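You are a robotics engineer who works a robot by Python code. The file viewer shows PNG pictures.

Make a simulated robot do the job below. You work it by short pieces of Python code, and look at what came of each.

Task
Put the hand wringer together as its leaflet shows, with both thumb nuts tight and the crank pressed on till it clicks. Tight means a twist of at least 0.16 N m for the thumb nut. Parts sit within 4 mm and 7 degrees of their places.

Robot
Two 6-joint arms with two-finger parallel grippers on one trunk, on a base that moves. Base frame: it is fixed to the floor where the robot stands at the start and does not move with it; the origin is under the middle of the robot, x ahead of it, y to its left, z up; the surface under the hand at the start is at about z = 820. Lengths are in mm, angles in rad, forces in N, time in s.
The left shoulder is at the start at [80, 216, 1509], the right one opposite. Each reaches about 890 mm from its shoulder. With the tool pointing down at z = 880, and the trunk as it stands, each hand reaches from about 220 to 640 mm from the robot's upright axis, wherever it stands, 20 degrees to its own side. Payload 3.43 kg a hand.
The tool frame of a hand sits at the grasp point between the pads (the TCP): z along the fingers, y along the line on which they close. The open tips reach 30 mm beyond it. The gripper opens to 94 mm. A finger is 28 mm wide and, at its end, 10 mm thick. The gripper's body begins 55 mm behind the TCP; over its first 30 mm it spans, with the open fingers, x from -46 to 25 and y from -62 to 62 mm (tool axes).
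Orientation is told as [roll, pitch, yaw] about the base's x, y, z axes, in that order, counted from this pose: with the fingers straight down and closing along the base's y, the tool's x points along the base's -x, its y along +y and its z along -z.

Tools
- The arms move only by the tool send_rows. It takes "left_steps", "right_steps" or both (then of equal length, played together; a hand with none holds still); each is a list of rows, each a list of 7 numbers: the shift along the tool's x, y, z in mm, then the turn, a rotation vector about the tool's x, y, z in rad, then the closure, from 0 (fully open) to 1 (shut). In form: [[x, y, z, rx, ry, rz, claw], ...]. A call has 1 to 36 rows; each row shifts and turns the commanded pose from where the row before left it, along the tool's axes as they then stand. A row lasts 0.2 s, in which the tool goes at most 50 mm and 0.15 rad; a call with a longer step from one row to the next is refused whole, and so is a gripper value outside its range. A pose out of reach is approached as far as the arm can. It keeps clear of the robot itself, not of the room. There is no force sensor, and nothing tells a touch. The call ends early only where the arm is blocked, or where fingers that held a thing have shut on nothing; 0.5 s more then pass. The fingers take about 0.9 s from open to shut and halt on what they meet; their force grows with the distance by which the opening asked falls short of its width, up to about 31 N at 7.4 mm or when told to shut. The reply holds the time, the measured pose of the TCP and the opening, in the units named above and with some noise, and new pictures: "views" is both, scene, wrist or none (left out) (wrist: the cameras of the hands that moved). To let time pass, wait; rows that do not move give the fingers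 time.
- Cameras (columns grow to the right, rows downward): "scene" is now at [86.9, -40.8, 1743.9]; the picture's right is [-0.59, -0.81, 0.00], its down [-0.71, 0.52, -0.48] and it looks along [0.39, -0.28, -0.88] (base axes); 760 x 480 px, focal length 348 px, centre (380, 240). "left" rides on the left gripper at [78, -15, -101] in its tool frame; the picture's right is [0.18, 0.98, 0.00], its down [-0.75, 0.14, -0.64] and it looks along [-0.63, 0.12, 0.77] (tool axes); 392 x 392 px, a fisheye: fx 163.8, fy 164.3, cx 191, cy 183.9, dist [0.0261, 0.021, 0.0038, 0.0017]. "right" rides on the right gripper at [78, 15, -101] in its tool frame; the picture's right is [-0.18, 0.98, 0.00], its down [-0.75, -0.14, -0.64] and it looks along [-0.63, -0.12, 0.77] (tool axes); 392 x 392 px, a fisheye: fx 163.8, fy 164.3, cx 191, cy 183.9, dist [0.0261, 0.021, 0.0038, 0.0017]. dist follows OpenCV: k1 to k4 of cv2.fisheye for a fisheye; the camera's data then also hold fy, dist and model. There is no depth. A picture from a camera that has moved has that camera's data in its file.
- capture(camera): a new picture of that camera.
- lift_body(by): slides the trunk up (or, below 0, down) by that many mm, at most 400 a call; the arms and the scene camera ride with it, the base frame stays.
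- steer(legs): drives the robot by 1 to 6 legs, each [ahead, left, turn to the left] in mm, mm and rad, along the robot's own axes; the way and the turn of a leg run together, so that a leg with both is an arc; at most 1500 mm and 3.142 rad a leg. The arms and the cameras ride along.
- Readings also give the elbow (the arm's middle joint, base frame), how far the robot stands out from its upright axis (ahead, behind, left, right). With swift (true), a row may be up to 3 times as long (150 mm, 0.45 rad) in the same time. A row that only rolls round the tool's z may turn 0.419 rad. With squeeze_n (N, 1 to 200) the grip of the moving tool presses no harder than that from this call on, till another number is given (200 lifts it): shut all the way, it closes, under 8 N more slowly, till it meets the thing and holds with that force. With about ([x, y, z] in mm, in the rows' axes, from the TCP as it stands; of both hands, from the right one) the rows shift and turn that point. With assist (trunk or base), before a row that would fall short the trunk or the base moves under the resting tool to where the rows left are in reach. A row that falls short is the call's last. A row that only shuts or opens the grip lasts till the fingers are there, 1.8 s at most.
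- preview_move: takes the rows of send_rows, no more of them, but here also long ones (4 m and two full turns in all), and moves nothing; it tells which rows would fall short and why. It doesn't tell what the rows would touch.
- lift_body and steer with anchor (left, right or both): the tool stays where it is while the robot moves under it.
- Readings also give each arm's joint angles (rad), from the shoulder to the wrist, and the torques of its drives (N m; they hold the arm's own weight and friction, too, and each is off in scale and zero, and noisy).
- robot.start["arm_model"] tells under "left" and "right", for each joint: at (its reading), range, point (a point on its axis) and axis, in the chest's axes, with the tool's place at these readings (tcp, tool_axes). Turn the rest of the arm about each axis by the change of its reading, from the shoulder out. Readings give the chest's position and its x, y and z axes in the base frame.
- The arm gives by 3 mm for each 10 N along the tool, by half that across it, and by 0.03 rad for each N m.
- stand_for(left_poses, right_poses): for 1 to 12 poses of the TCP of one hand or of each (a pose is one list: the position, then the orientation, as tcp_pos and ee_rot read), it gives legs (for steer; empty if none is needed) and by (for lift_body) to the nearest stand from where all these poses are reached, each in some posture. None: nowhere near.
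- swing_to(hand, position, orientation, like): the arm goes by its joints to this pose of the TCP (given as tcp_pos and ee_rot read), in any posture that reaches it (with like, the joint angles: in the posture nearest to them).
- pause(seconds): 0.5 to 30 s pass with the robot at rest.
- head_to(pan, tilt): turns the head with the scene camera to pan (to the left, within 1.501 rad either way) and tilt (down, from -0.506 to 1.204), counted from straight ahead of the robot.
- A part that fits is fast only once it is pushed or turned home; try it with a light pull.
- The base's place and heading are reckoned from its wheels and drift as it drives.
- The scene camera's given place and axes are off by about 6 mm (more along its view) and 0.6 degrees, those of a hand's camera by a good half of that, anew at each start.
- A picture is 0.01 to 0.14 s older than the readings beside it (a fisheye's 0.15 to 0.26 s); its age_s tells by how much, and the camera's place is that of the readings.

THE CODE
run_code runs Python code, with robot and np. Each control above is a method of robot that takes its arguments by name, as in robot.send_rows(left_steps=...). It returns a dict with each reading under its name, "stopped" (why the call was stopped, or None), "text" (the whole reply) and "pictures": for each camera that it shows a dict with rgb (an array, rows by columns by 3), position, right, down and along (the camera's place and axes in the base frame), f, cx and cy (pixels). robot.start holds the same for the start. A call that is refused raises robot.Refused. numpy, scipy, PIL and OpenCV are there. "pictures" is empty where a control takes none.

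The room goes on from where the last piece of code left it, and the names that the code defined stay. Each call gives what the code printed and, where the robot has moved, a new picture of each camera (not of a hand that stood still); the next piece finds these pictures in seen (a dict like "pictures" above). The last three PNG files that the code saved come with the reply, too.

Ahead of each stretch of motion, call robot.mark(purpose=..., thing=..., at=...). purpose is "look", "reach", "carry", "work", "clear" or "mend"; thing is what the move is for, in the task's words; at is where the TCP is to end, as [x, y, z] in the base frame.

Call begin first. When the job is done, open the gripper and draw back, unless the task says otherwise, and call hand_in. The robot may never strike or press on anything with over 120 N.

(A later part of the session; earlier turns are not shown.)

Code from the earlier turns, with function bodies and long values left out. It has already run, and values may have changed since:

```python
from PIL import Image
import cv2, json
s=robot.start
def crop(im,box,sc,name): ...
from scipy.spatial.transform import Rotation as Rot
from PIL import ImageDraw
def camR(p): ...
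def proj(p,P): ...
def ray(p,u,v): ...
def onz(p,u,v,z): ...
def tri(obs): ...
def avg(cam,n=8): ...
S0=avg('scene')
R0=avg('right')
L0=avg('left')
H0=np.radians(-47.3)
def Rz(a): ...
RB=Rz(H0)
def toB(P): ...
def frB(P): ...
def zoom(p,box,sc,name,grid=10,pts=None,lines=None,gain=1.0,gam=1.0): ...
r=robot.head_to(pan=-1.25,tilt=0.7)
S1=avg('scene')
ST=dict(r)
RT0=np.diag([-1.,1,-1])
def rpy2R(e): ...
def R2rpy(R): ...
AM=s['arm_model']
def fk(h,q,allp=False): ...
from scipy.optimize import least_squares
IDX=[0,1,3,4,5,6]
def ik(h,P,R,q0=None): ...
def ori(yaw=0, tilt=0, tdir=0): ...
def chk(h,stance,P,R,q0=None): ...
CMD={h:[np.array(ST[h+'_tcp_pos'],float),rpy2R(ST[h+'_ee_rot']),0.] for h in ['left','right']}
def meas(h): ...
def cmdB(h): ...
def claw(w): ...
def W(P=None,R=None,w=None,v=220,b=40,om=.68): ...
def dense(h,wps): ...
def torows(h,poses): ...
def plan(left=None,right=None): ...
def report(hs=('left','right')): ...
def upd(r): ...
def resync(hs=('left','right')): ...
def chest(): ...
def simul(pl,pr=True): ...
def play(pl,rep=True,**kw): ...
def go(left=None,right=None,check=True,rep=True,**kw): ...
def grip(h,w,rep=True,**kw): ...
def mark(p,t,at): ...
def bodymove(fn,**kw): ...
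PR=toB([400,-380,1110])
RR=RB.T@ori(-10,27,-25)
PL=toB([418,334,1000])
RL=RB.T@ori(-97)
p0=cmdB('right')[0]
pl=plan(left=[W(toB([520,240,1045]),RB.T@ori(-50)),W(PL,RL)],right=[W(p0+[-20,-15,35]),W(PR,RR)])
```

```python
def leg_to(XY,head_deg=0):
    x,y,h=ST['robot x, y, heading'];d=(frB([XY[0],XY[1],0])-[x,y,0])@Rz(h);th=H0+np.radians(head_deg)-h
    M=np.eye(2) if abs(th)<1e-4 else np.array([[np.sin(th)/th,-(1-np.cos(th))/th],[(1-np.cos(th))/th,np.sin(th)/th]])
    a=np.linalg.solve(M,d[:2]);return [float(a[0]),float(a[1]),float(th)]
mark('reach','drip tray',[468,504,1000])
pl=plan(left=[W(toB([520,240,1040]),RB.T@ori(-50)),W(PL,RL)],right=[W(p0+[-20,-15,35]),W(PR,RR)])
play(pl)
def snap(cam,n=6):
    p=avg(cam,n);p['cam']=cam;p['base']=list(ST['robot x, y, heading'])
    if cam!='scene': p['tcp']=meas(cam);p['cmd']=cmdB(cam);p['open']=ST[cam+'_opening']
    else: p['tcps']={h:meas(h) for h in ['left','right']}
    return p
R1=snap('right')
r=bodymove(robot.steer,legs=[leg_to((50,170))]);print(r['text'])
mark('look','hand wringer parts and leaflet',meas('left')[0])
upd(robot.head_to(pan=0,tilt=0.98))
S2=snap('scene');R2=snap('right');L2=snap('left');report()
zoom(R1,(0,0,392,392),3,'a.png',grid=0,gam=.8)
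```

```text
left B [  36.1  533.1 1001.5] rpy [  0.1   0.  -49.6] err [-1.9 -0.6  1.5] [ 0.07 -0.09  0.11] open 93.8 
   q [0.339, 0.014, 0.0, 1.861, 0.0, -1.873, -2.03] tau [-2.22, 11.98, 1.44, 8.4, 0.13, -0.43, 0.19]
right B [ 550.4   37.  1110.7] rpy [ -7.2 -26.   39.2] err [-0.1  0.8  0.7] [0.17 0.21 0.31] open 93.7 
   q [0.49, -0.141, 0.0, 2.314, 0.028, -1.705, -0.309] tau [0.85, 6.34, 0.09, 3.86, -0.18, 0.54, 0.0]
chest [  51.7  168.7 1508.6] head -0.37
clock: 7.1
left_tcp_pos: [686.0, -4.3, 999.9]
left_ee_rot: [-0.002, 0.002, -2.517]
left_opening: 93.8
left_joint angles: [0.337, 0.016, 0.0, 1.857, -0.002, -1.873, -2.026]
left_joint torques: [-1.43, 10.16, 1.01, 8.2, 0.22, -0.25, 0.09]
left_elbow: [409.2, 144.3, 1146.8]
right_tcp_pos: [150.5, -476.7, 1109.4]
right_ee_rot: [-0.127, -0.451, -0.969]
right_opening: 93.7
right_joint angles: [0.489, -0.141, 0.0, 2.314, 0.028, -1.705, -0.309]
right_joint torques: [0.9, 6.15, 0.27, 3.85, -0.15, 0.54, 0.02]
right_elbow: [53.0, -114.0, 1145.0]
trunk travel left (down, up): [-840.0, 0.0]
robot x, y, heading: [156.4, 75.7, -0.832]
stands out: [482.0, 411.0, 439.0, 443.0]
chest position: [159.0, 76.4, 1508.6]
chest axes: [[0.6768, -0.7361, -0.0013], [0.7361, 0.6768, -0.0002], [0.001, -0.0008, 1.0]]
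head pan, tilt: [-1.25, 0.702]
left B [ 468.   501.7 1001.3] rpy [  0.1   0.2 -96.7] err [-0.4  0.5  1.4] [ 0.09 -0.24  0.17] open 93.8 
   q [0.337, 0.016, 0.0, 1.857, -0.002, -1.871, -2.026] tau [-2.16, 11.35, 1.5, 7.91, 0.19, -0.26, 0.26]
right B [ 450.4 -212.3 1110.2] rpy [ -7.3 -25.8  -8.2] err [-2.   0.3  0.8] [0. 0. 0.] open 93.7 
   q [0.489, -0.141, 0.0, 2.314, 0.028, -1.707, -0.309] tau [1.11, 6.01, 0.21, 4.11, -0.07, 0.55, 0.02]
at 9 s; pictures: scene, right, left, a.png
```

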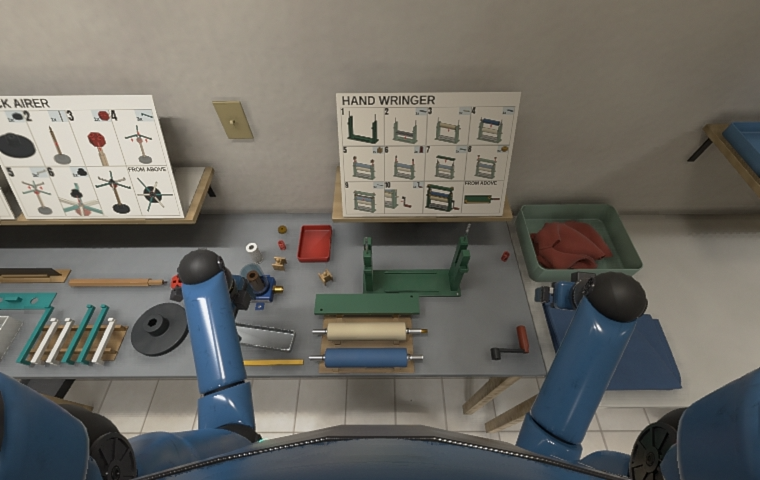

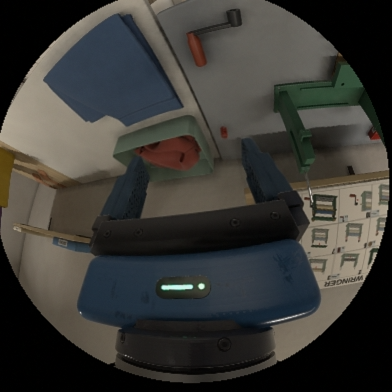

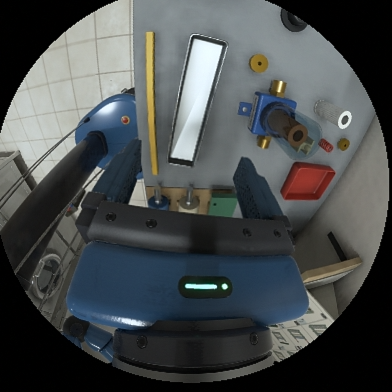

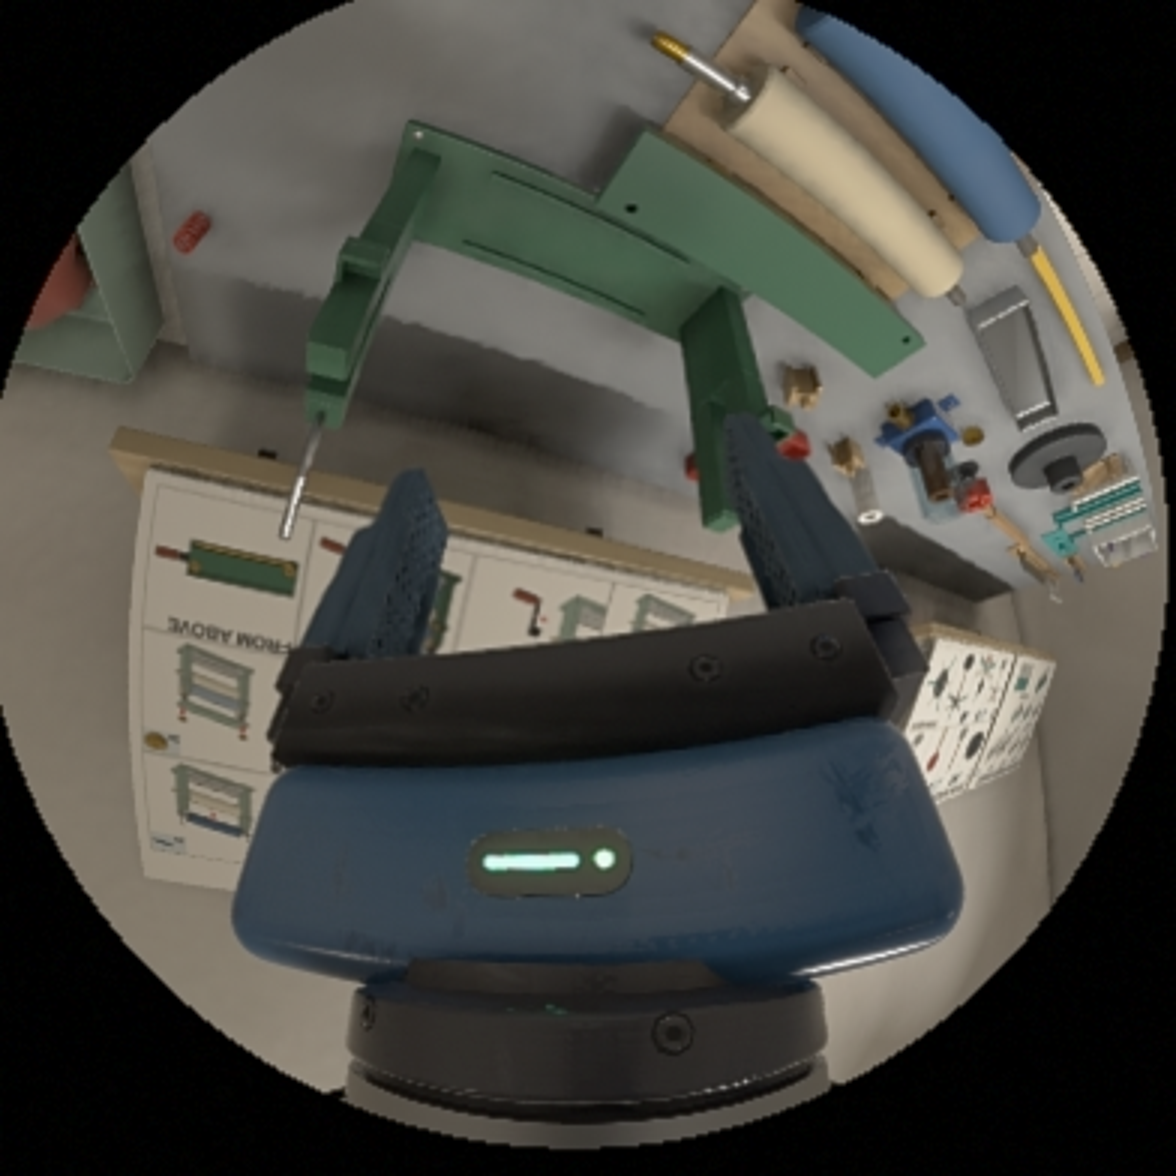

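```python
S2=snap('scene',16);R2=snap('right',12)
zoom(S2,(335,100,520,220),8,'a.png',grid=0)
zoom(S2,(300,215,540,380),6,'b.png',grid=20,gam=.8)
zoom(R2,(170,0,392,230),6,'c.png',grid=20,gam=.7)
```

```text
at 9 s; pictures: a.png, b.png, c.png
```

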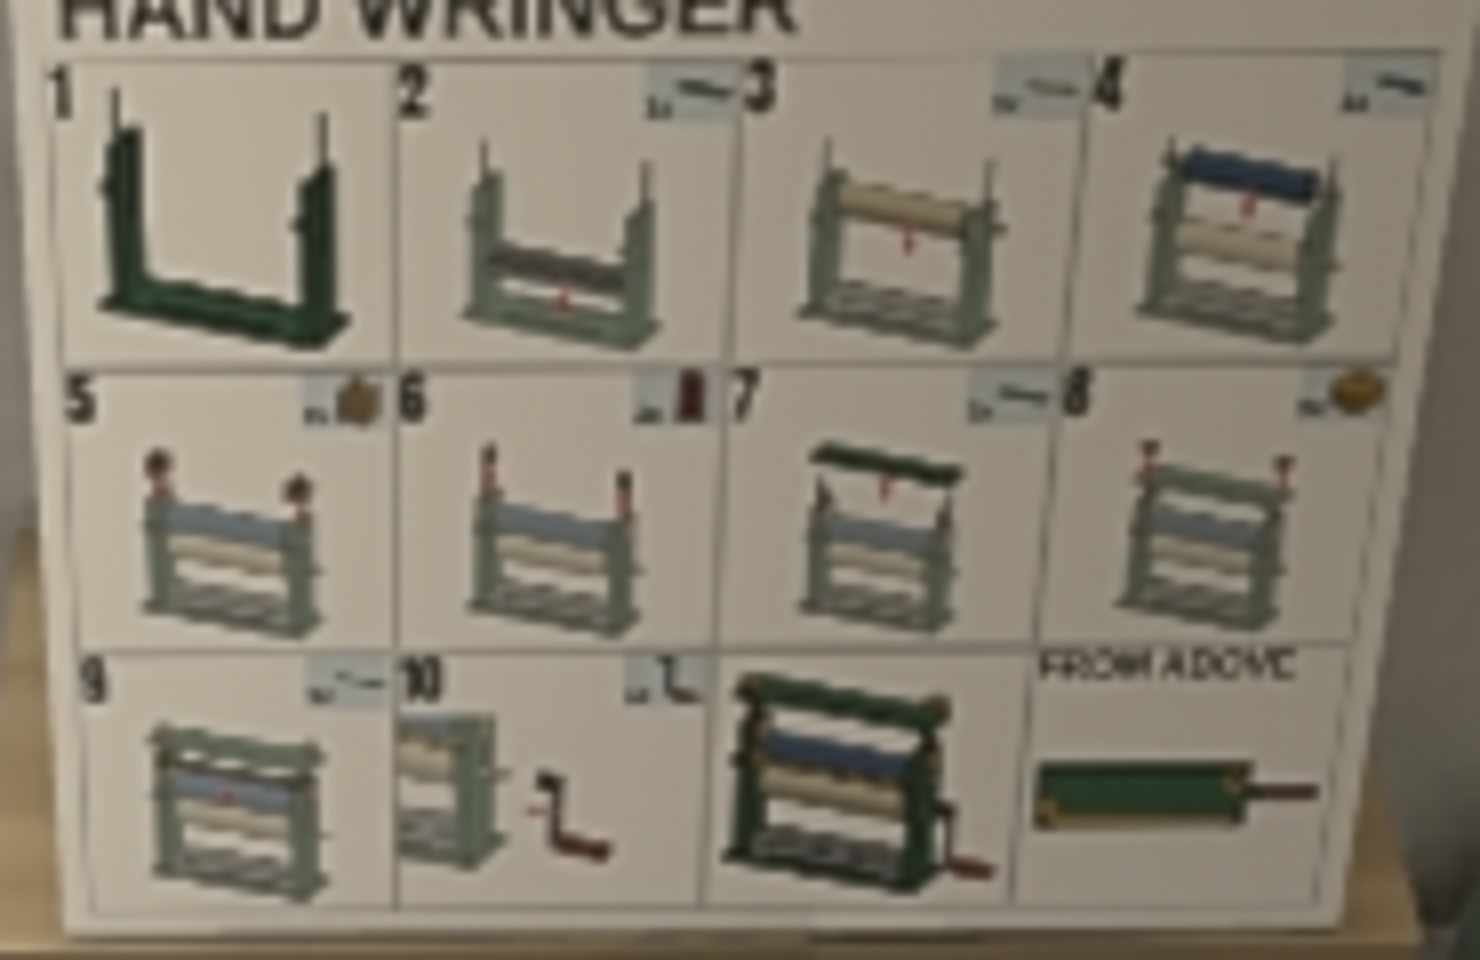

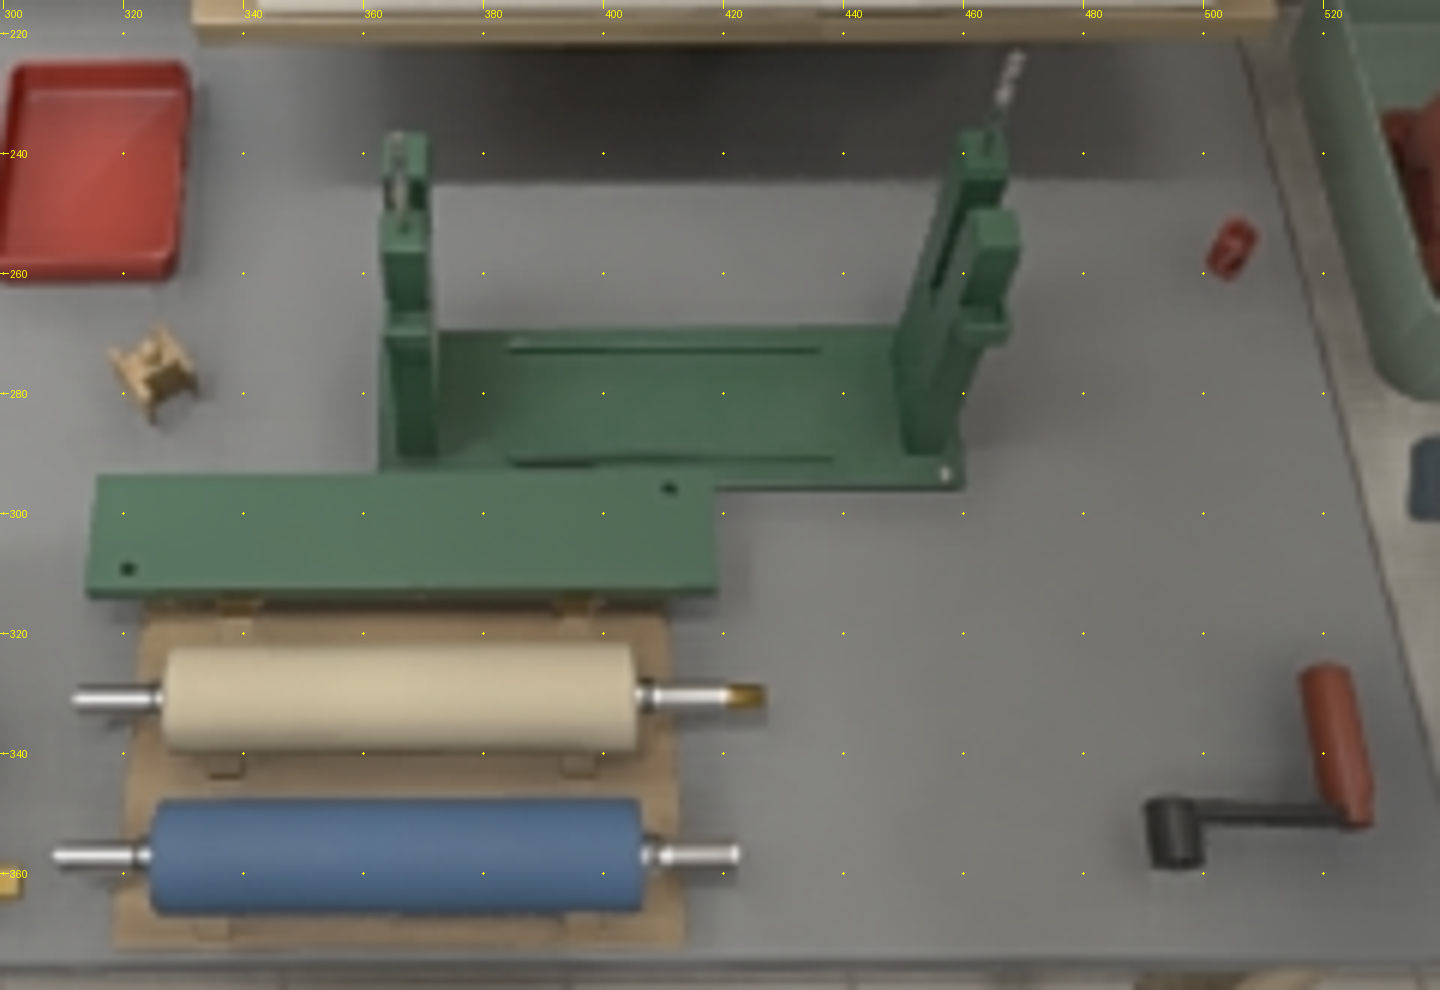

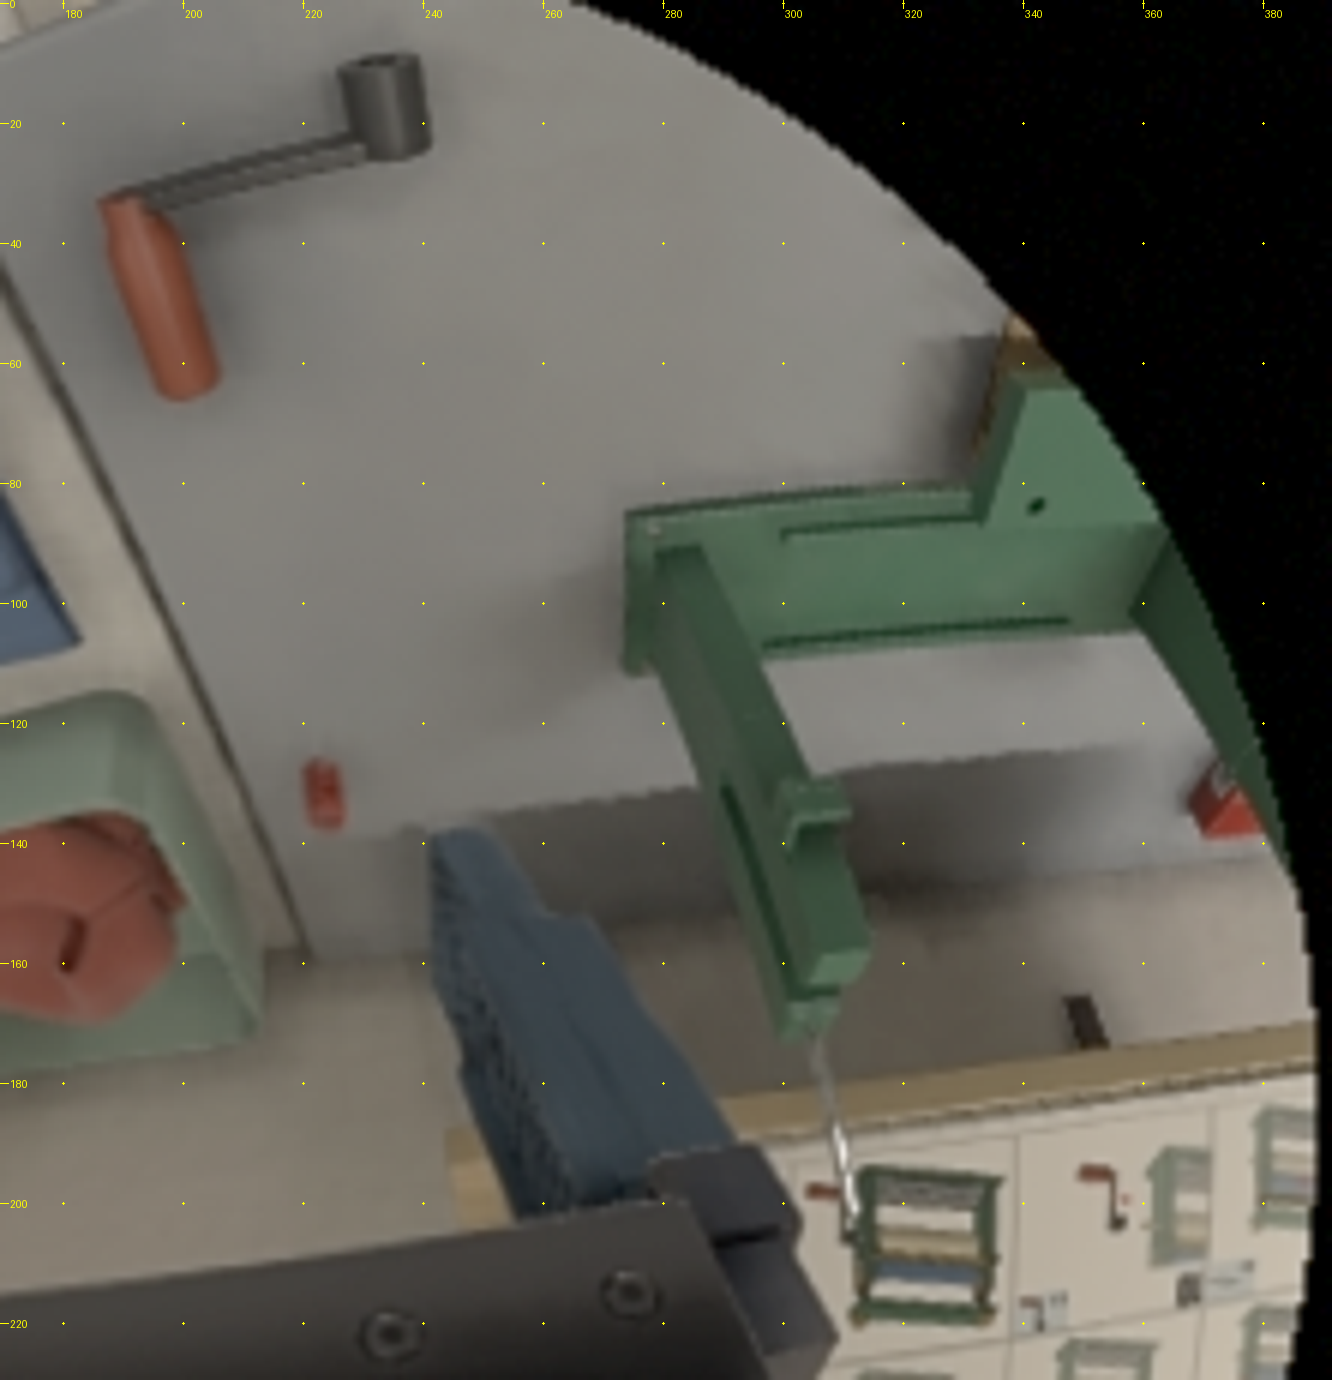

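```python
L2=snap('left',12)
zoom(L2,(130,10,370,230),6,'a.png',grid=20,gam=.9)
zoom(S2,(220,215,340,375),8,'b.png',grid=10,gam=.8)
```

```text
at 9 s; pictures: a.png, b.png
```

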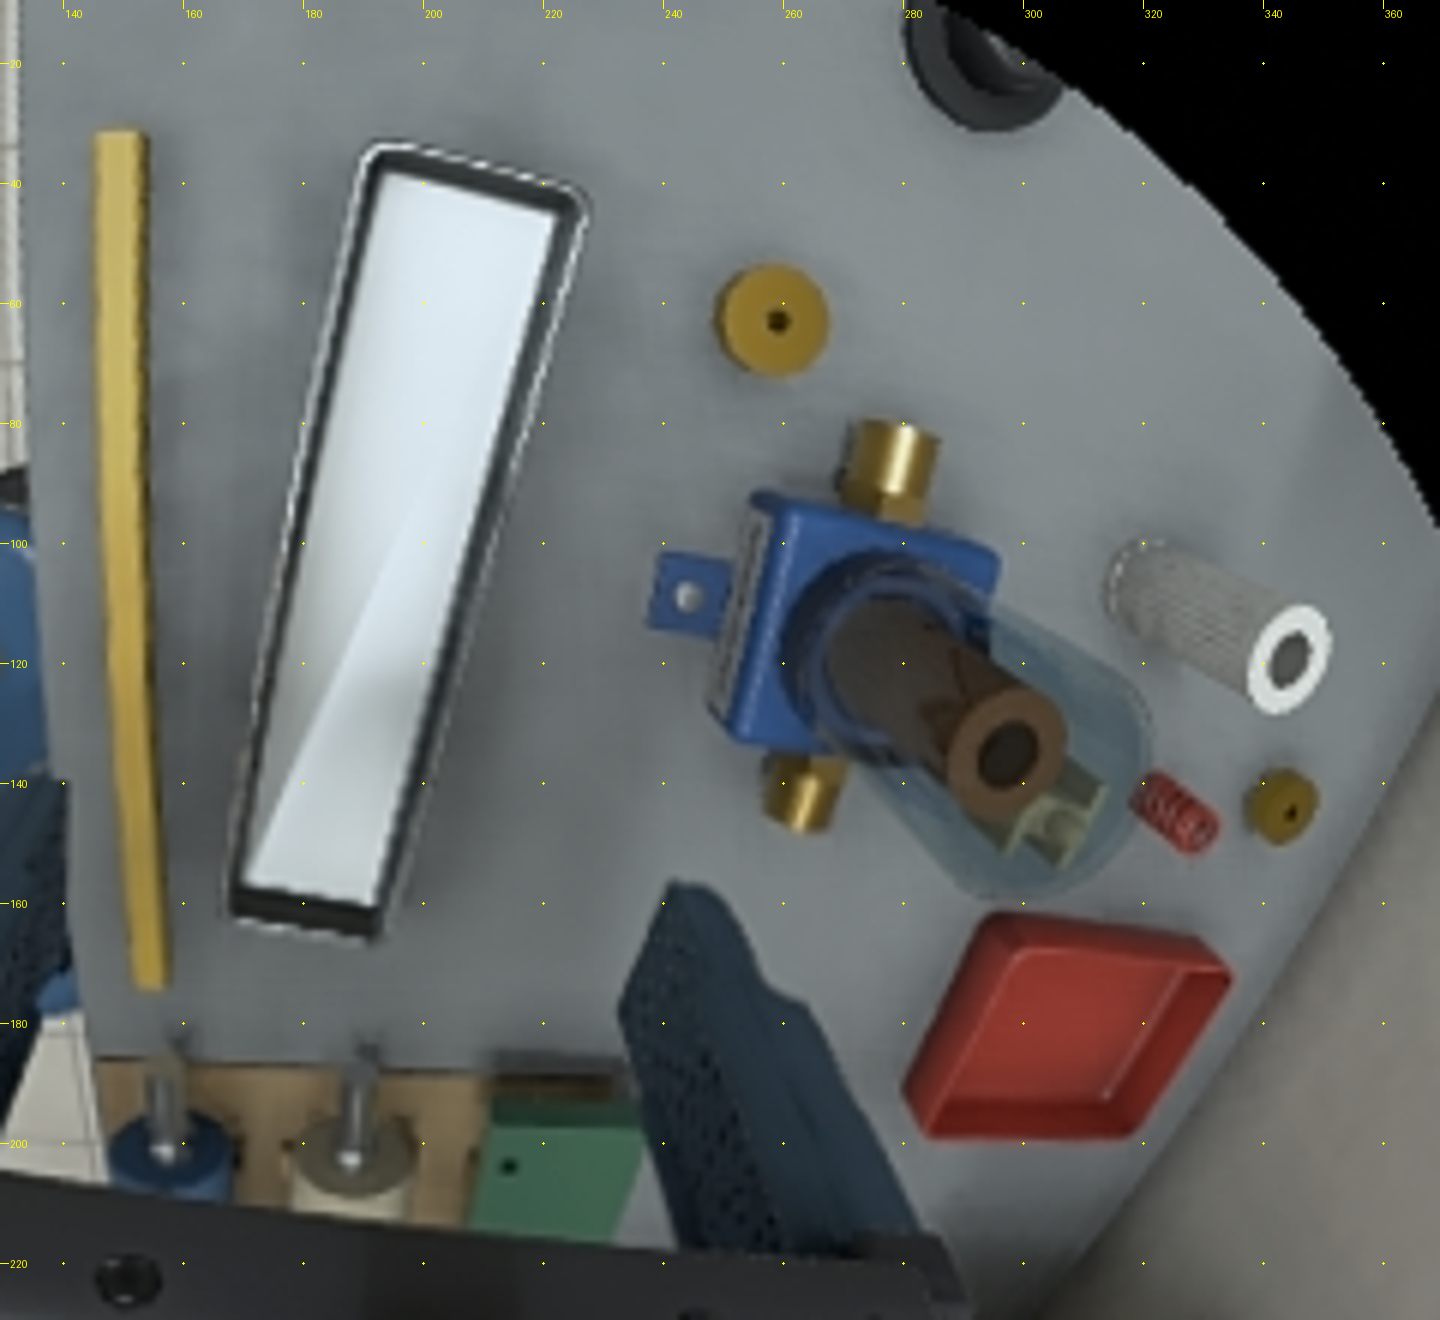

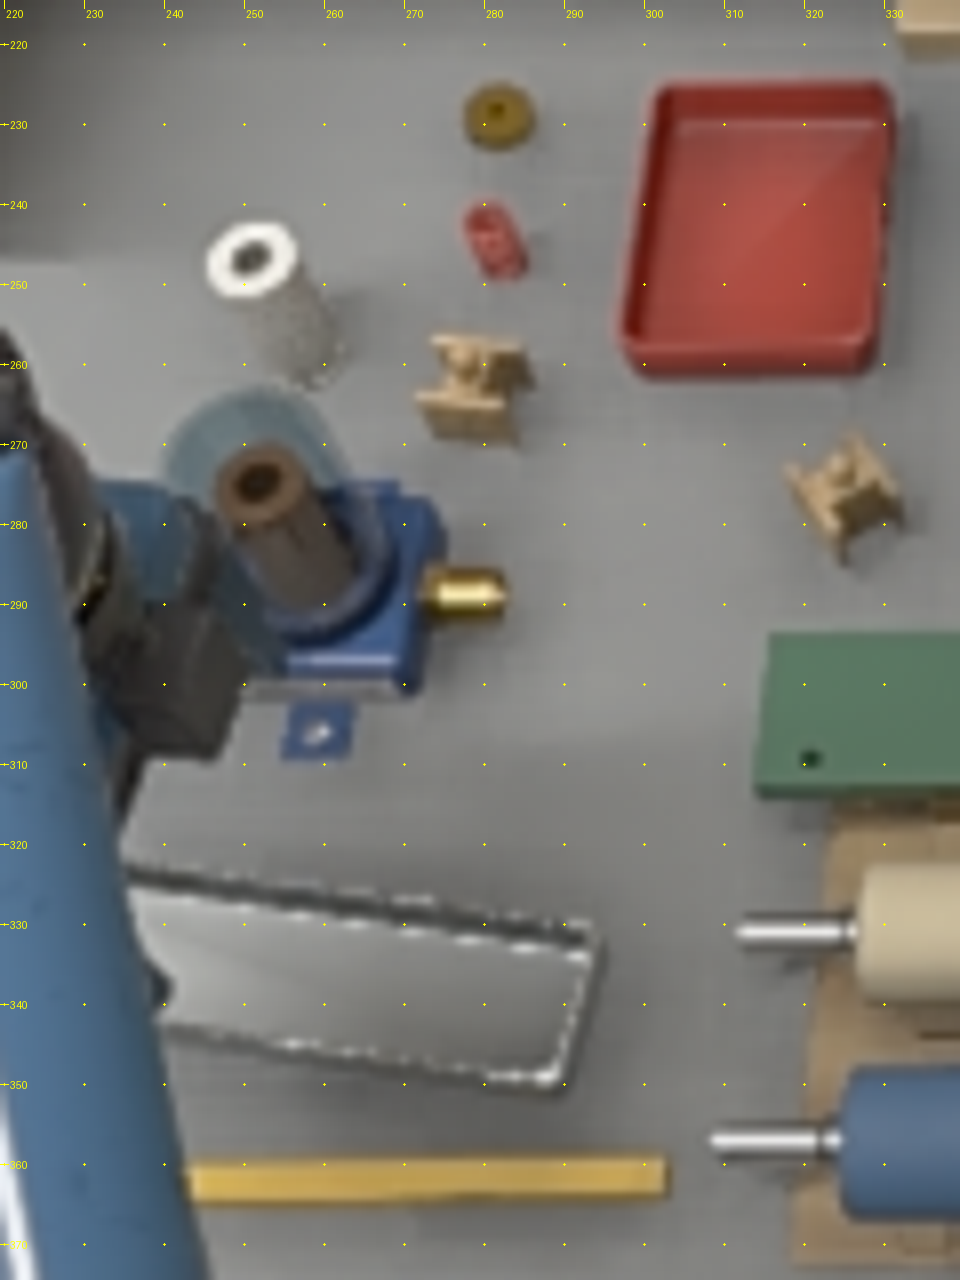

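```python
PAR={}
def par(n,v,sig,force=False):
    if n not in PAR or force: PAR[n]=[float(v),float(v),float(sig)]
def val(): return {k:v[0] for k,v in PAR.items()}
PIC={}
for c,st_,sr in [('scene',5,.010),('left',2.5,.006),('right',2.5,.006)]:
    for i in range(3): par(f'{c}_t{i}',0,st_*(1.4 if i==2 else 1));par(f'{c}_r{i}',0,sr)
STANCE=1
def addpic(n,p,stance=None):
    stance=STANCE if stance is None else stance
    p['st']=stance;p['name']=n;p['P0']=toB(p['position']);p['R0']=RB.T@camR(p);PIC[n]=p
    if stance!=1:
        par(f'st{stance}_x',0,10);par(f'st{stance}_y',0,15);par(f'st{stance}_a',0,.02)
    for i in range(3): par(f'p{n}_r{i}',0,.0008);par(f'p{n}_t{i}',0,.25)
    return p
PIV=np.array([600.,100,0])
def rodr(v): return cv2.Rodrigues(np.array(v,float))[0]
def stT(V,k):
    if k==1 or f'st{k}_x' not in V: return np.eye(3),np.zeros(3)
    R=rodr([0,0,V[f'st{k}_a']]);return R,PIV-R@PIV+[V[f'st{k}_x'],V[f'st{k}_y'],0]
def cam(n,V=None):
    V=V or val();p=PIC[n];c=p['cam']
    P=p['P0']+p['R0']@[V[f'{c}_t{i}']+V[f'p{n}_t{i}'] for i in range(3)];R=p['R0']@rodr([V[f'{c}_r{i}']+V[f'p{n}_r{i}'] for i in range(3)])
    Rs,ts=stT(V,p['st']);P=Rs@P+ts;R=Rs@R
    q=dict(p);q.update(position=P,right=R[:,0],down=R[:,1],along=R[:,2]);return q
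for n,p,c,k in [('S0',S0,'scene',0),('S1',S1,'scene',0),('R0',R0,'right',0),('L0',L0,'left',0),('R1',R1,'right',0),('S2',S2,'scene',1),('R2',R2,'right',1),('L2',L2,'left',1)]:
    p['cam']=c;addpic(n,p,k)
OBS=[]
def Z(x0,y0,sc): return lambda X,Y:(X/sc+x0-.5,Y/sc+y0-.5)
def ob(pic,z,**kw):
    for k,xy in kw.items(): OBS.append((pic,k,*z(*xy)))
ob('S2',Z(300,215,6),scFR=(945,473),hL=(128,569),hR=(670,488),stR=(1016,56),pFL=(972,247),pFR=(1019,247),bL=(904,454),bR=(949,454),tBL=(98,475),tFR=(718,588))
ob('R2',Z(170,0,6),scFR=(655,529),hR=(1037,505),stR=(853,1222),pFR=(812,958),pFL=(868,950),bR=(655,549),bL=(702,544),tFR=(1030,388))
ob('R1',Z(0,0,3),scFR=(418,134),hR=(631,208),hL=(907,340),stR=(285,537),pFR=(310,340),pFL=(348,349),tBL=(876,377),tFR=(648,131))
ob('R0',Z(0,30,5),scFR=(398,160),hR=(756,306),bL=(429,209),tFR=(795,121))
ob('R0',Z(0,0,3),hL=(842,494))
ob('S0',Z(400,160,9),scFR=(423,803),bL=(368,769))
ob('S0',Z(180,140,4),hL=(537,395),tBL=(532,339),wh=(335,128),br=(312,224),tab=(329,349),n2=(466,86),n1=(230,317))
ob('L0',Z(0,0,5),hL=(405,364),wh=(462,870),br=(502,764),tab=(625,640),n2=(362,834))
ob('L2',Z(130,10,6),hL=(509,1166),wh=(1291,660),br=(1007,755),tab=(688,597),n2=(1290,812),n1=(778,321))
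ob('S2',Z(220,215,8),wh=(251,258),br=(257,482),tab=(317,733),n2=(497,110))
def initpts():
    for k in set(o[1] for o in OBS):
        if f'X{k}_0' in PAR: continue
        X,_=tri([(cam(o[0]),o[2],o[3]) for o in OBS if o[1]==k])
        for i in range(3): par(f'X{k}_{i}',X[i],100)
def pt(k,V=None):
    V=V or val();return np.array([V[f'X{k}_{i}'] for i in range(3)])
EDG={};MODELS={}
def resid(V,pics=None):
    out=[];C={};MC={}
    def gc(n):
        if n not in C: C[n]=cam(n,V)
        return C[n]
    byp={}
    for o in OBS:
        if pics is None or o[0] in pics: byp.setdefault(o[0],[]).append(o)
    for n,os_ in byp.items():
        out.append(((proj(gc(n),[pt(o[1],V) for o in os_])-[o[2:] for o in os_])/.4).ravel())
    for (n,m),e in EDG.items():
        if pics is not None and n not in pics: continue
        if m not in MC:
            S=MODELS[m](V);MC[m]=(np.array([x[1] for x in S]),np.array([x[2] for x in S]),np.array([x[3] for x in S]))
        c,R,h=MC[m];i=e['i'];X=c[i]+np.einsum('nij,nj->ni',R[i],h[i]*e['u'])
        out.append(((proj(gc(n),X)-e['px'])*e['n']).sum(1)/e['sig'])
    return np.concatenate(out)
SD={}
def solve(free=None,pics=None,it=4,pr=True):
    names=[k for k in PAR if (free is None or any(k.startswith(f) for f in free)) and PAR[k][2]>0]
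    for _ in range(it):
        V=val();r0=resid(V,pics);J=np.zeros((len(r0),len(names)))
        sg=np.array([PAR[k][2] for k in names])
        for j,k in enumerate(names):
            d=sg[j]*1e-3;V[k]+=d;J[:,j]=(resid(V,pics)-r0)/1e-3;V[k]-=d
        z0=np.array([(PAR[k][0]-PAR[k][1]) for k in names])/sg;dz=np.zeros(len(names))
        for _2 in range(8):
            rr=r0+J@dz;w=1/(1+(rr/1.0)**2) if (_2 or _) else np.ones(len(rr))
            A=J.T@(J*w[:,None])+np.eye(len(names));dz=-np.linalg.solve(A,J.T@(w*r0)+z0)
        for j,k in enumerate(names): PAR[k][0]+=dz[j]*sg[j]
    sd=np.sqrt(np.diag(np.linalg.inv(A)))*sg
    SD.update(dict(zip(names,sd)))
    r0=resid(val(),pics)
    if pr: print('n',len(r0),'med',np.round(np.median(abs(r0)),2),'rms',np.round(np.sqrt((r0**2).mean()),2))
def show(*pre):
    for f in pre: print(' '.join(f'{k}={PAR[k][0]:.4g}({SD.get(k,0):.1g})' for k in PAR if k.startswith(f)))
initpts();solve()
show('scene','left','right','st0')
for k in sorted(set(o[1] for o in OBS)): print(k,pt(k),[(o[0],*np.round(proj(cam(o[0]),pt(k))-o[2:],1).tolist()) for o in OBS if o[1]==k])
```

```text
n 110 med 0.19 rms 0.79
scene_t0=0.02671(4) scene_r0=0.00896(0.003) scene_t1=-0.1872(3) scene_r1=-0.00338(0.004) scene_t2=-12.34(3) scene_r2=0.0007021(0.003)
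left_t0=0.5957(1) left_r0=0.0002964(0.004) left_t1=-1.659(2) left_r1=0.005538(0.003) left_t2=-1.01(2) left_r2=0.001825(0.004)
right_t0=-0.4709(2) right_r0=-0.00444(0.004) right_t1=-0.8106(1) right_r1=0.004215(0.003) right_t2=-1.707(2) right_r2=0.001738(0.003)
st0_x=0.8228(2) st0_y=5.934(1) st0_a=0.00765(0.002)
bL [606.41  -35.819 831.692] [('S2', 0.0, 0.1), ('R2', 0.0, 0.2), ('R0', 0.2, -0.1), ('S0', 0.2, -0.1)]
bR [604.27  -56.843 834.099] [('S2', -0.1, 0.4), ('R2', -0.1, 0.2)]
br [609.76  522.452 920.819] [('S0', -0.3, 0.0), ('L0', -0.2, -0.1), ('L2', 0.1, -0.1), ('S2', 0.2, 0.1)]
hL [531.529 333.147 867.509] [('S2', -0.0, -0.0), ('R1', 0.2, -0.0), ('R0', -0.1, -0.0), ('S0', -0.0, 0.1), ('L0', 0.2, 0.1), ('L2', 0.2, 0.3)]
hR [570.292  83.712 868.992] [('S2', -0.0, 0.2), ('R2', -0.0, -0.1), ('R1', 0.2, 0.0), ('R0', -0.4, 0.1)]
n1 [568.862 603.651 830.454] [('S0', 0.0, -0.1), ('L2', -0.0, -0.0)]
n2 [833.779 497.569 831.484] [('S0', 0.0, -0.1), ('L0', 0.2, -0.1), ('L2', 0.1, 0.1), ('S2', 0.0, 0.1)]
pFL [ 610.578  -36.754 1018.189] [('S2', 1.1, -0.0), ('R2', 0.0, -1.2), ('R1', 0.0, 0.1)]
pFR [ 612.791  -54.425 1016.388] [('S2', -0.0, -0.4), ('R2', 0.1, -1.8), ('R1', -0.1, -0.1)]
scFR [597.686 -55.401 829.183] [('S2', 0.1, -0.0), ('R2', -0.0, 0.1), ('R1', 0.1, 0.1), ('R0', 0.1, -0.0), ('S0', 0.1, 0.2)]
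stR [ 658.52   -44.903 1087.27 ] [('S2', -0.1, -0.0), ('R2', 0.0, -1.8), ('R1', -0.1, 0.0)]
tBL [578.447 351.896 865.959] [('S2', 0.0, 0.3), ('R1', -0.1, 0.1), ('S0', -0.0, -0.1)]
tFR [522.405  65.194 868.314] [('S2', -0.4, -0.2), ('R2', 0.0, -0.1), ('R1', 0.0, -0.2), ('R0', -0.1, -0.0)]
tab [561.933 521.873 820.375] [('S0', -0.1, -0.0), ('L0', -0.3, -0.0), ('L2', -0.1, -0.1), ('S2', 0.1, -0.1)]
wh [724.058 558.928 888.154] [('S0', -0.3, -0.1), ('L0', 0.0, -0.0), ('L2', -0.1, 0.0), ('S2', 0.1, -0.2)]
at 9 s; pictures: none, as the robot has not moved
```

```python
I3=np.eye(3);RY=Rot.from_euler('x',-np.pi/2).as_matrix()  # local z -> +y
def P_(pre,**kw):
    for k,(v,sg) in kw.items(): par(pre+k,v,sg,True)
P_('T_',z=(818,4))
P_('F_',x=(635,10),y=(79,10),a=(0,.03),bx=(46,4),by=(142,4),bz=(10,3),py=(125,3),pt=(10,2),pd=(28,3),sw=(8,2),zs=(105,10),zt=(202,8),sx=(19,2),zst=(268,8),rx=(31,3),rl=(75,4),rh=(3,1),rw=(1.5,.5),sr=(3,.5))
def FT(V): return np.array([V['F_x'],V['F_y'],V['T_z']]),rodr([0,0,V['F_a']])
def bx(T,x0,x1,y0,y1,z0,z1): return ('box',T[0]+T[1]@[(x0+x1)/2,(y0+y1)/2,(z0+z1)/2],T[1],np.abs([x1-x0,y1-y0,z1-z0])/2)
def cz(T,x,y,z0,z1,r): return ('cyl',T[0]+T[1]@[x,y,(z0+z1)/2],T[1],np.array([r,r,abs(z1-z0)/2]))
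def cy(T,x,z,y0,y1,r): return ('cyl',T[0]+T[1]@[x,(y0+y1)/2,z],T[1]@RY,np.array([r,r,abs(y1-y0)/2]))
def m_frame(V):
    T=FT(V);g=lambda k:V['F_'+k];S=[bx(T,-g('bx'),g('bx'),-g('by'),g('by'),0,g('bz'))]
    for s_ in(1,-1):
        y0,y1=s_*g('py')-g('pt'),s_*g('py')+g('pt')
        S+=[bx(T,-g('pd'),-g('sw'),y0,y1,g('bz'),g('zt')),bx(T,g('sw'),g('pd'),y0,y1,g('bz'),g('zt')),bx(T,-g('sw'),g('sw'),y0,y1,g('bz'),g('zs')),
            cz(T,-s_*g('sx'),s_*g('py'),g('zt'),g('zst'),g('sr')),bx(T,s_*g('rx')-g('rw'),s_*g('rx')+g('rw'),-g('rl'),g('rl'),g('bz'),g('bz')+g('rh'))]
    return S
P_('B_',x=(551,8),y=(208.5,8),z=(868,6),a=(0,.03),rx=(0,0),ry=(0,0),hx=(28,3),hy=(143,4),t=(10,3),hr=(3.5,1))
def PT(V,p): return np.array([V[p+'x'],V[p+'y'],V[p+'z']]),rodr([0,0,V[p+'a']])@rodr([V.get(p+'rx',0),V.get(p+'ry',0),0])
def m_bar(V):
    T=PT(V,'B_');return [bx(T,-V['B_hx'],V['B_hx'],-V['B_hy'],V['B_hy'],-V['B_t'],0)]+[cz(T,-s_*V['F_sx'],s_*V['F_py'],-.01,.01,V['B_hr']) for s_ in (1,-1)]
MODELS['frame']=m_frame;MODELS['bar']=m_bar
def hit(o,X,S,sh=.25):
    D=X-o;H=np.zeros(len(X),bool)
    for k,c,R,h in S:
        h=h-sh
        if (h<=0).any(): continue
        ol=(o-c)@R;d=D@R;d=np.where(abs(d)<1e-9,1e-9,d)
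        t1=(-h-ol)/d;t2=(h-ol)/d;lo=np.minimum(t1,t2);hi=np.maximum(t1,t2)
        if k=='box': a=lo.max(1);b=hi.min(1)
        else:
            A=(d[:,:2]**2).sum(1);Bq=d[:,:2]@ol[:2];Cq=ol[:2]@ol[:2]-h[0]**2;ds=Bq**2-A*Cq;sq=np.sqrt(np.maximum(ds,0))
            a=np.maximum((-Bq-sq)/A,lo[:,2]);b=np.where(ds>0,np.minimum((-Bq+sq)/A,hi[:,2]),-1)
        H|=(a<b)&(a<1)&(b>0)
    return H
def inside(X,S):
    H=np.zeros(len(X),bool)
    for k,c,R,h in S:
        l=(X-c)@R
        H|=(abs(l)<h).all(1) if k=='box' else (np.hypot(l[:,0],l[:,1])<h[0])&(abs(l[:,2])<h[2])
    return H
def tcpW(n):
    p=PIC[n];Rs,ts=stT(val(),p['st']);return Rs@p['tcp'][0]+ts,Rs@p['tcp'][1]
R0['tcp']=(toB(s['right_tcp_pos']),RB.T@rpy2R(s['right_ee_rot']));L0['tcp']=(toB(s['left_tcp_pos']),RB.T@rpy2R(s['left_ee_rot']));R0['open']=L0['open']=94
def handsolids(n):
    p=PIC[n]
    if p['cam']=='scene': return []
    T=tcpW(n);w=p['open']/2
    return [bx(T,-46,27,-68,68,-90,-53)]+[bx(T,-16,16,s_*(w+.5),s_*(w+22),-55,32) for s_ in(1,-1)]
def samples(n,S,occ=(),step=3.):
    c_=cam(n);o=c_['position'];I=[];U=[];TG=[]
    for i,(k,c,R,h) in enumerate(S):
        mm=np.linalg.norm(c-o)/c_['f']*step;oth=[x for j,x in enumerate(S) if j!=i]
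        if k=='box':
            for a in range(3):
                b,d=(a+1)%3,(a+2)%3;m=int(max(1,min(40,2*h[a]/mm)));ts=(np.arange(m)+.5)/m*2-1
                for sb in(1,-1):
                    for sd in(1,-1):
                        u=np.zeros((m,3));u[:,a]=ts;u[:,b]=sb;u[:,d]=sd;X=c+(u*h)@R.T
                        q1=inside(X+.1*(sb*R[:,b]-sd*R[:,d]),oth);q2=inside(X-.1*(sb*R[:,b]-sd*R[:,d]),oth);q3=inside(X+.1*(sb*R[:,b]+sd*R[:,d]),oth)
                        for uu in u[~((q1^q2)&~q3)]: I.append(i);U.append(uu);TG.append(R[:,a])
        else:
            ol=(o-c)@R;ph=np.arctan2(ol[1],ol[0]);dd=np.hypot(*ol[:2])
            if dd>h[0] and h[2]>1:
                m=int(max(1,min(40,2*h[2]/mm)))
                for sg in(1,-1):
                    an=ph+sg*np.arccos(h[0]/dd)
                    for t in (np.arange(m)+.5)/m*2-1: I.append(i);U.append([np.cos(an),np.sin(an),t]);TG.append(R[:,2])
            m=int(max(8,min(40,2*np.pi*h[0]/mm)))
            for sz in((1,-1) if h[2]>.1 else (1,)):
                for an in np.arange(m)*2*np.pi/m: I.append(i);U.append([np.cos(an),np.sin(an),sz]);TG.append(R@[-np.sin(an),np.cos(an),0])
    I=np.array(I);U=np.array(U);TG=np.array(TG);X=np.array([S[i][1]+S[i][2]@(S[i][3]*u) for i,u in zip(I,U)])
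    px=proj(c_,X);t=proj(c_,X+.2*TG)-px;t/=np.linalg.norm(t,axis=1)[:,None]+1e-12;N=np.c_[-t[:,1],t[:,0]]
    Hh,Ww=c_['rgb'].shape[:2]
    ok=~hit(o,X,list(S)+list(occ)+handsolids(n))&(px[:,0]>3)&(px[:,1]>3)&(px[:,0]<Ww-4)&(px[:,1]<Hh-4)
    if c_['cam']!='scene': ok&=np.hypot(px[:,0]-191,px[:,1]-184)<192
    for (x0,y0,x1,y1) in c_.get('excl',[]): ok&=~((px[:,0]>x0)&(px[:,0]<x1)&(px[:,1]>y0)&(px[:,1]<y1))
    return I[ok],U[ok],px[ok],N[ok]
from scipy.ndimage import map_coordinates,gaussian_filter1d
def assoc(n,m,occ=(),rng=2.,th=4.,sig=.6,only=None,step=3.):
    V=val();S=MODELS[m](V);I,U,px,N=samples(n,S,[x for k in occ for x in MODELS[k](V)],step)
    if only is not None: k=np.isin(I,only);I,U,px,N=I[k],U[k],px[k],N[k]
    if len(I)==0: EDG.pop((n,m),None);return 0
    im=PIC[n]['rgb'].astype(float);ts=np.arange(-rng-1,rng+1.01,.125);Tn=np.c_[N[:,1],-N[:,0]];pr=0
    for o_ in(-.8,0,.8):
        Q=px[:,None]+ts[None,:,None]*N[:,None]+o_*Tn[:,None]
        pr=pr+np.stack([map_coordinates(im[...,c],[Q[...,1],Q[...,0]],order=3,mode='nearest') for c in range(3)],-1)/3
    G=np.sqrt((gaussian_filter1d(pr,2,axis=1,order=1)**2).mean(-1))*8
    pk=np.zeros_like(G,bool);pk[:,1:-1]=(G[:,1:-1]>G[:,:-2])&(G[:,1:-1]>=G[:,2:])
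    sc=np.where(pk&(G>th)&(abs(ts)<=rng),np.sqrt(G)*np.exp(-.5*(ts/(rng*.8))**2),0);j=sc.argmax(1);ok=sc.max(1)>0
    if ok.sum()==0: EDG.pop((n,m),None);return 0
    EDG[(n,m)]=dict(i=I[ok],u=U[ok],px=(px+ts[j][:,None]*N)[ok],n=N[ok],sig=sig);return int(ok.sum())
def over(n,ms,box,sc,name,occ=(),gam=.7,grid=20,extra=None,gain=1):
    V=val();S=[x for m in ms for x in (MODELS[m](V) if isinstance(m,str) else m)]
    I=zoom(PIC[n],box,sc,None,grid=grid,gam=gam,gain=gain,pts=None if extra is None else proj(cam(n),np.array(extra)));d=ImageDraw.Draw(I)
    if S:
        _,_,px,_=samples(n,S,[x for k in occ for x in MODELS[k](V)],step=1.)
        for u,v in px:
            X,Y=(u-box[0]+.5)*sc,(v-box[1]+.5)*sc;d.rectangle([X-.5,Y-.5,X+.5,Y+.5],fill=(255,0,255))
    if name: I.save(name)
    return I
def side(ims,name):
    Wd=sum(i.width for i in ims);Hh=max(i.height for i in ims);O=Image.new('RGB',(Wd,Hh));x=0
    for i in ims: O.paste(i,(x,0));x+=i.width
    O.save(name)
S0['excl']=[(345,130,420,222),(345,222,378,232),(380,220,438,275)]
for rng in(3,2,1.5):
    for n in['S0','S2','R0','R1','R2']: assoc(n,'frame',['bar'],rng);assoc(n,'bar',['frame'],rng)
    for n in['L0','L2']: assoc(n,'bar',[],rng)
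    solve(it=2)
show('scene','left','right','st0','F_','B_','T_')
side([over('R2',['frame','bar'],(260,50,392,215),6,None),over('S2',['frame','bar'],(350,215,480,320),6,None)],'a.png')
over('R1',['frame','bar'],(80,30,320,190),6,'b.png')
```

```text
n 2567 med 0.34 rms 1.14
n 2816 med 0.29 rms 0.76
n 2954 med 0.3 rms 0.65
scene_t0=0.8664(2) scene_r0=0.01588(0.002) scene_t1=4.548(2) scene_r1=-0.004614(0.002) scene_t2=-14.54(2) scene_r2=-0.0003032(0.002)
left_t0=0.7839(1) left_r0=-0.00171(0.003) left_t1=-0.1887(1) left_r1=0.00582(0.003) left_t2=-4.153(1) left_r2=0.0009837(0.002)
right_t0=-0.9684(2) right_r0=-0.01024(0.001) right_t1=-0.4315(0.9) right_r1=0.005201(0.002) right_t2=-3.074(1) right_r2=0.001774(0.001)
st0_x=1.127(1) st0_y=5.433(0.8) st0_a=0.00952(0.001)
F_x=637.5(1) F_y=79.25(1) F_a=0.003969(0.002) F_bx=45.75(0.2) F_by=144.9(0.4) F_bz=3.227(0.5) F_py=124.6(0.3) F_pt=9.648(0.07) F_pd=29.45(0.1) F_sw=7.839(0.2) F_zs=103.5(0.8) F_zt=198.6(0.7) F_sx=18.79(0.2) F_zst=265.7(0.9) F_rx=31.08(0.1) F_rl=80.5(0.3) F_rh=5.148(0.2) F_rw=0.06763(0.07) F_sr=2.065(0.1)
B_x=552.1(0.8) B_y=208.2(1) B_z=869.9(1) B_a=0.008796(0.002) B_rx=0(0) B_ry=0(0) B_hx=29.2(0.1) B_hy=144.4(0.4) B_t=0.07188(0.3) B_hr=3.205(0.2)
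T_z=824.4(1)
at 9 s; pictures: a.png, b.png
```

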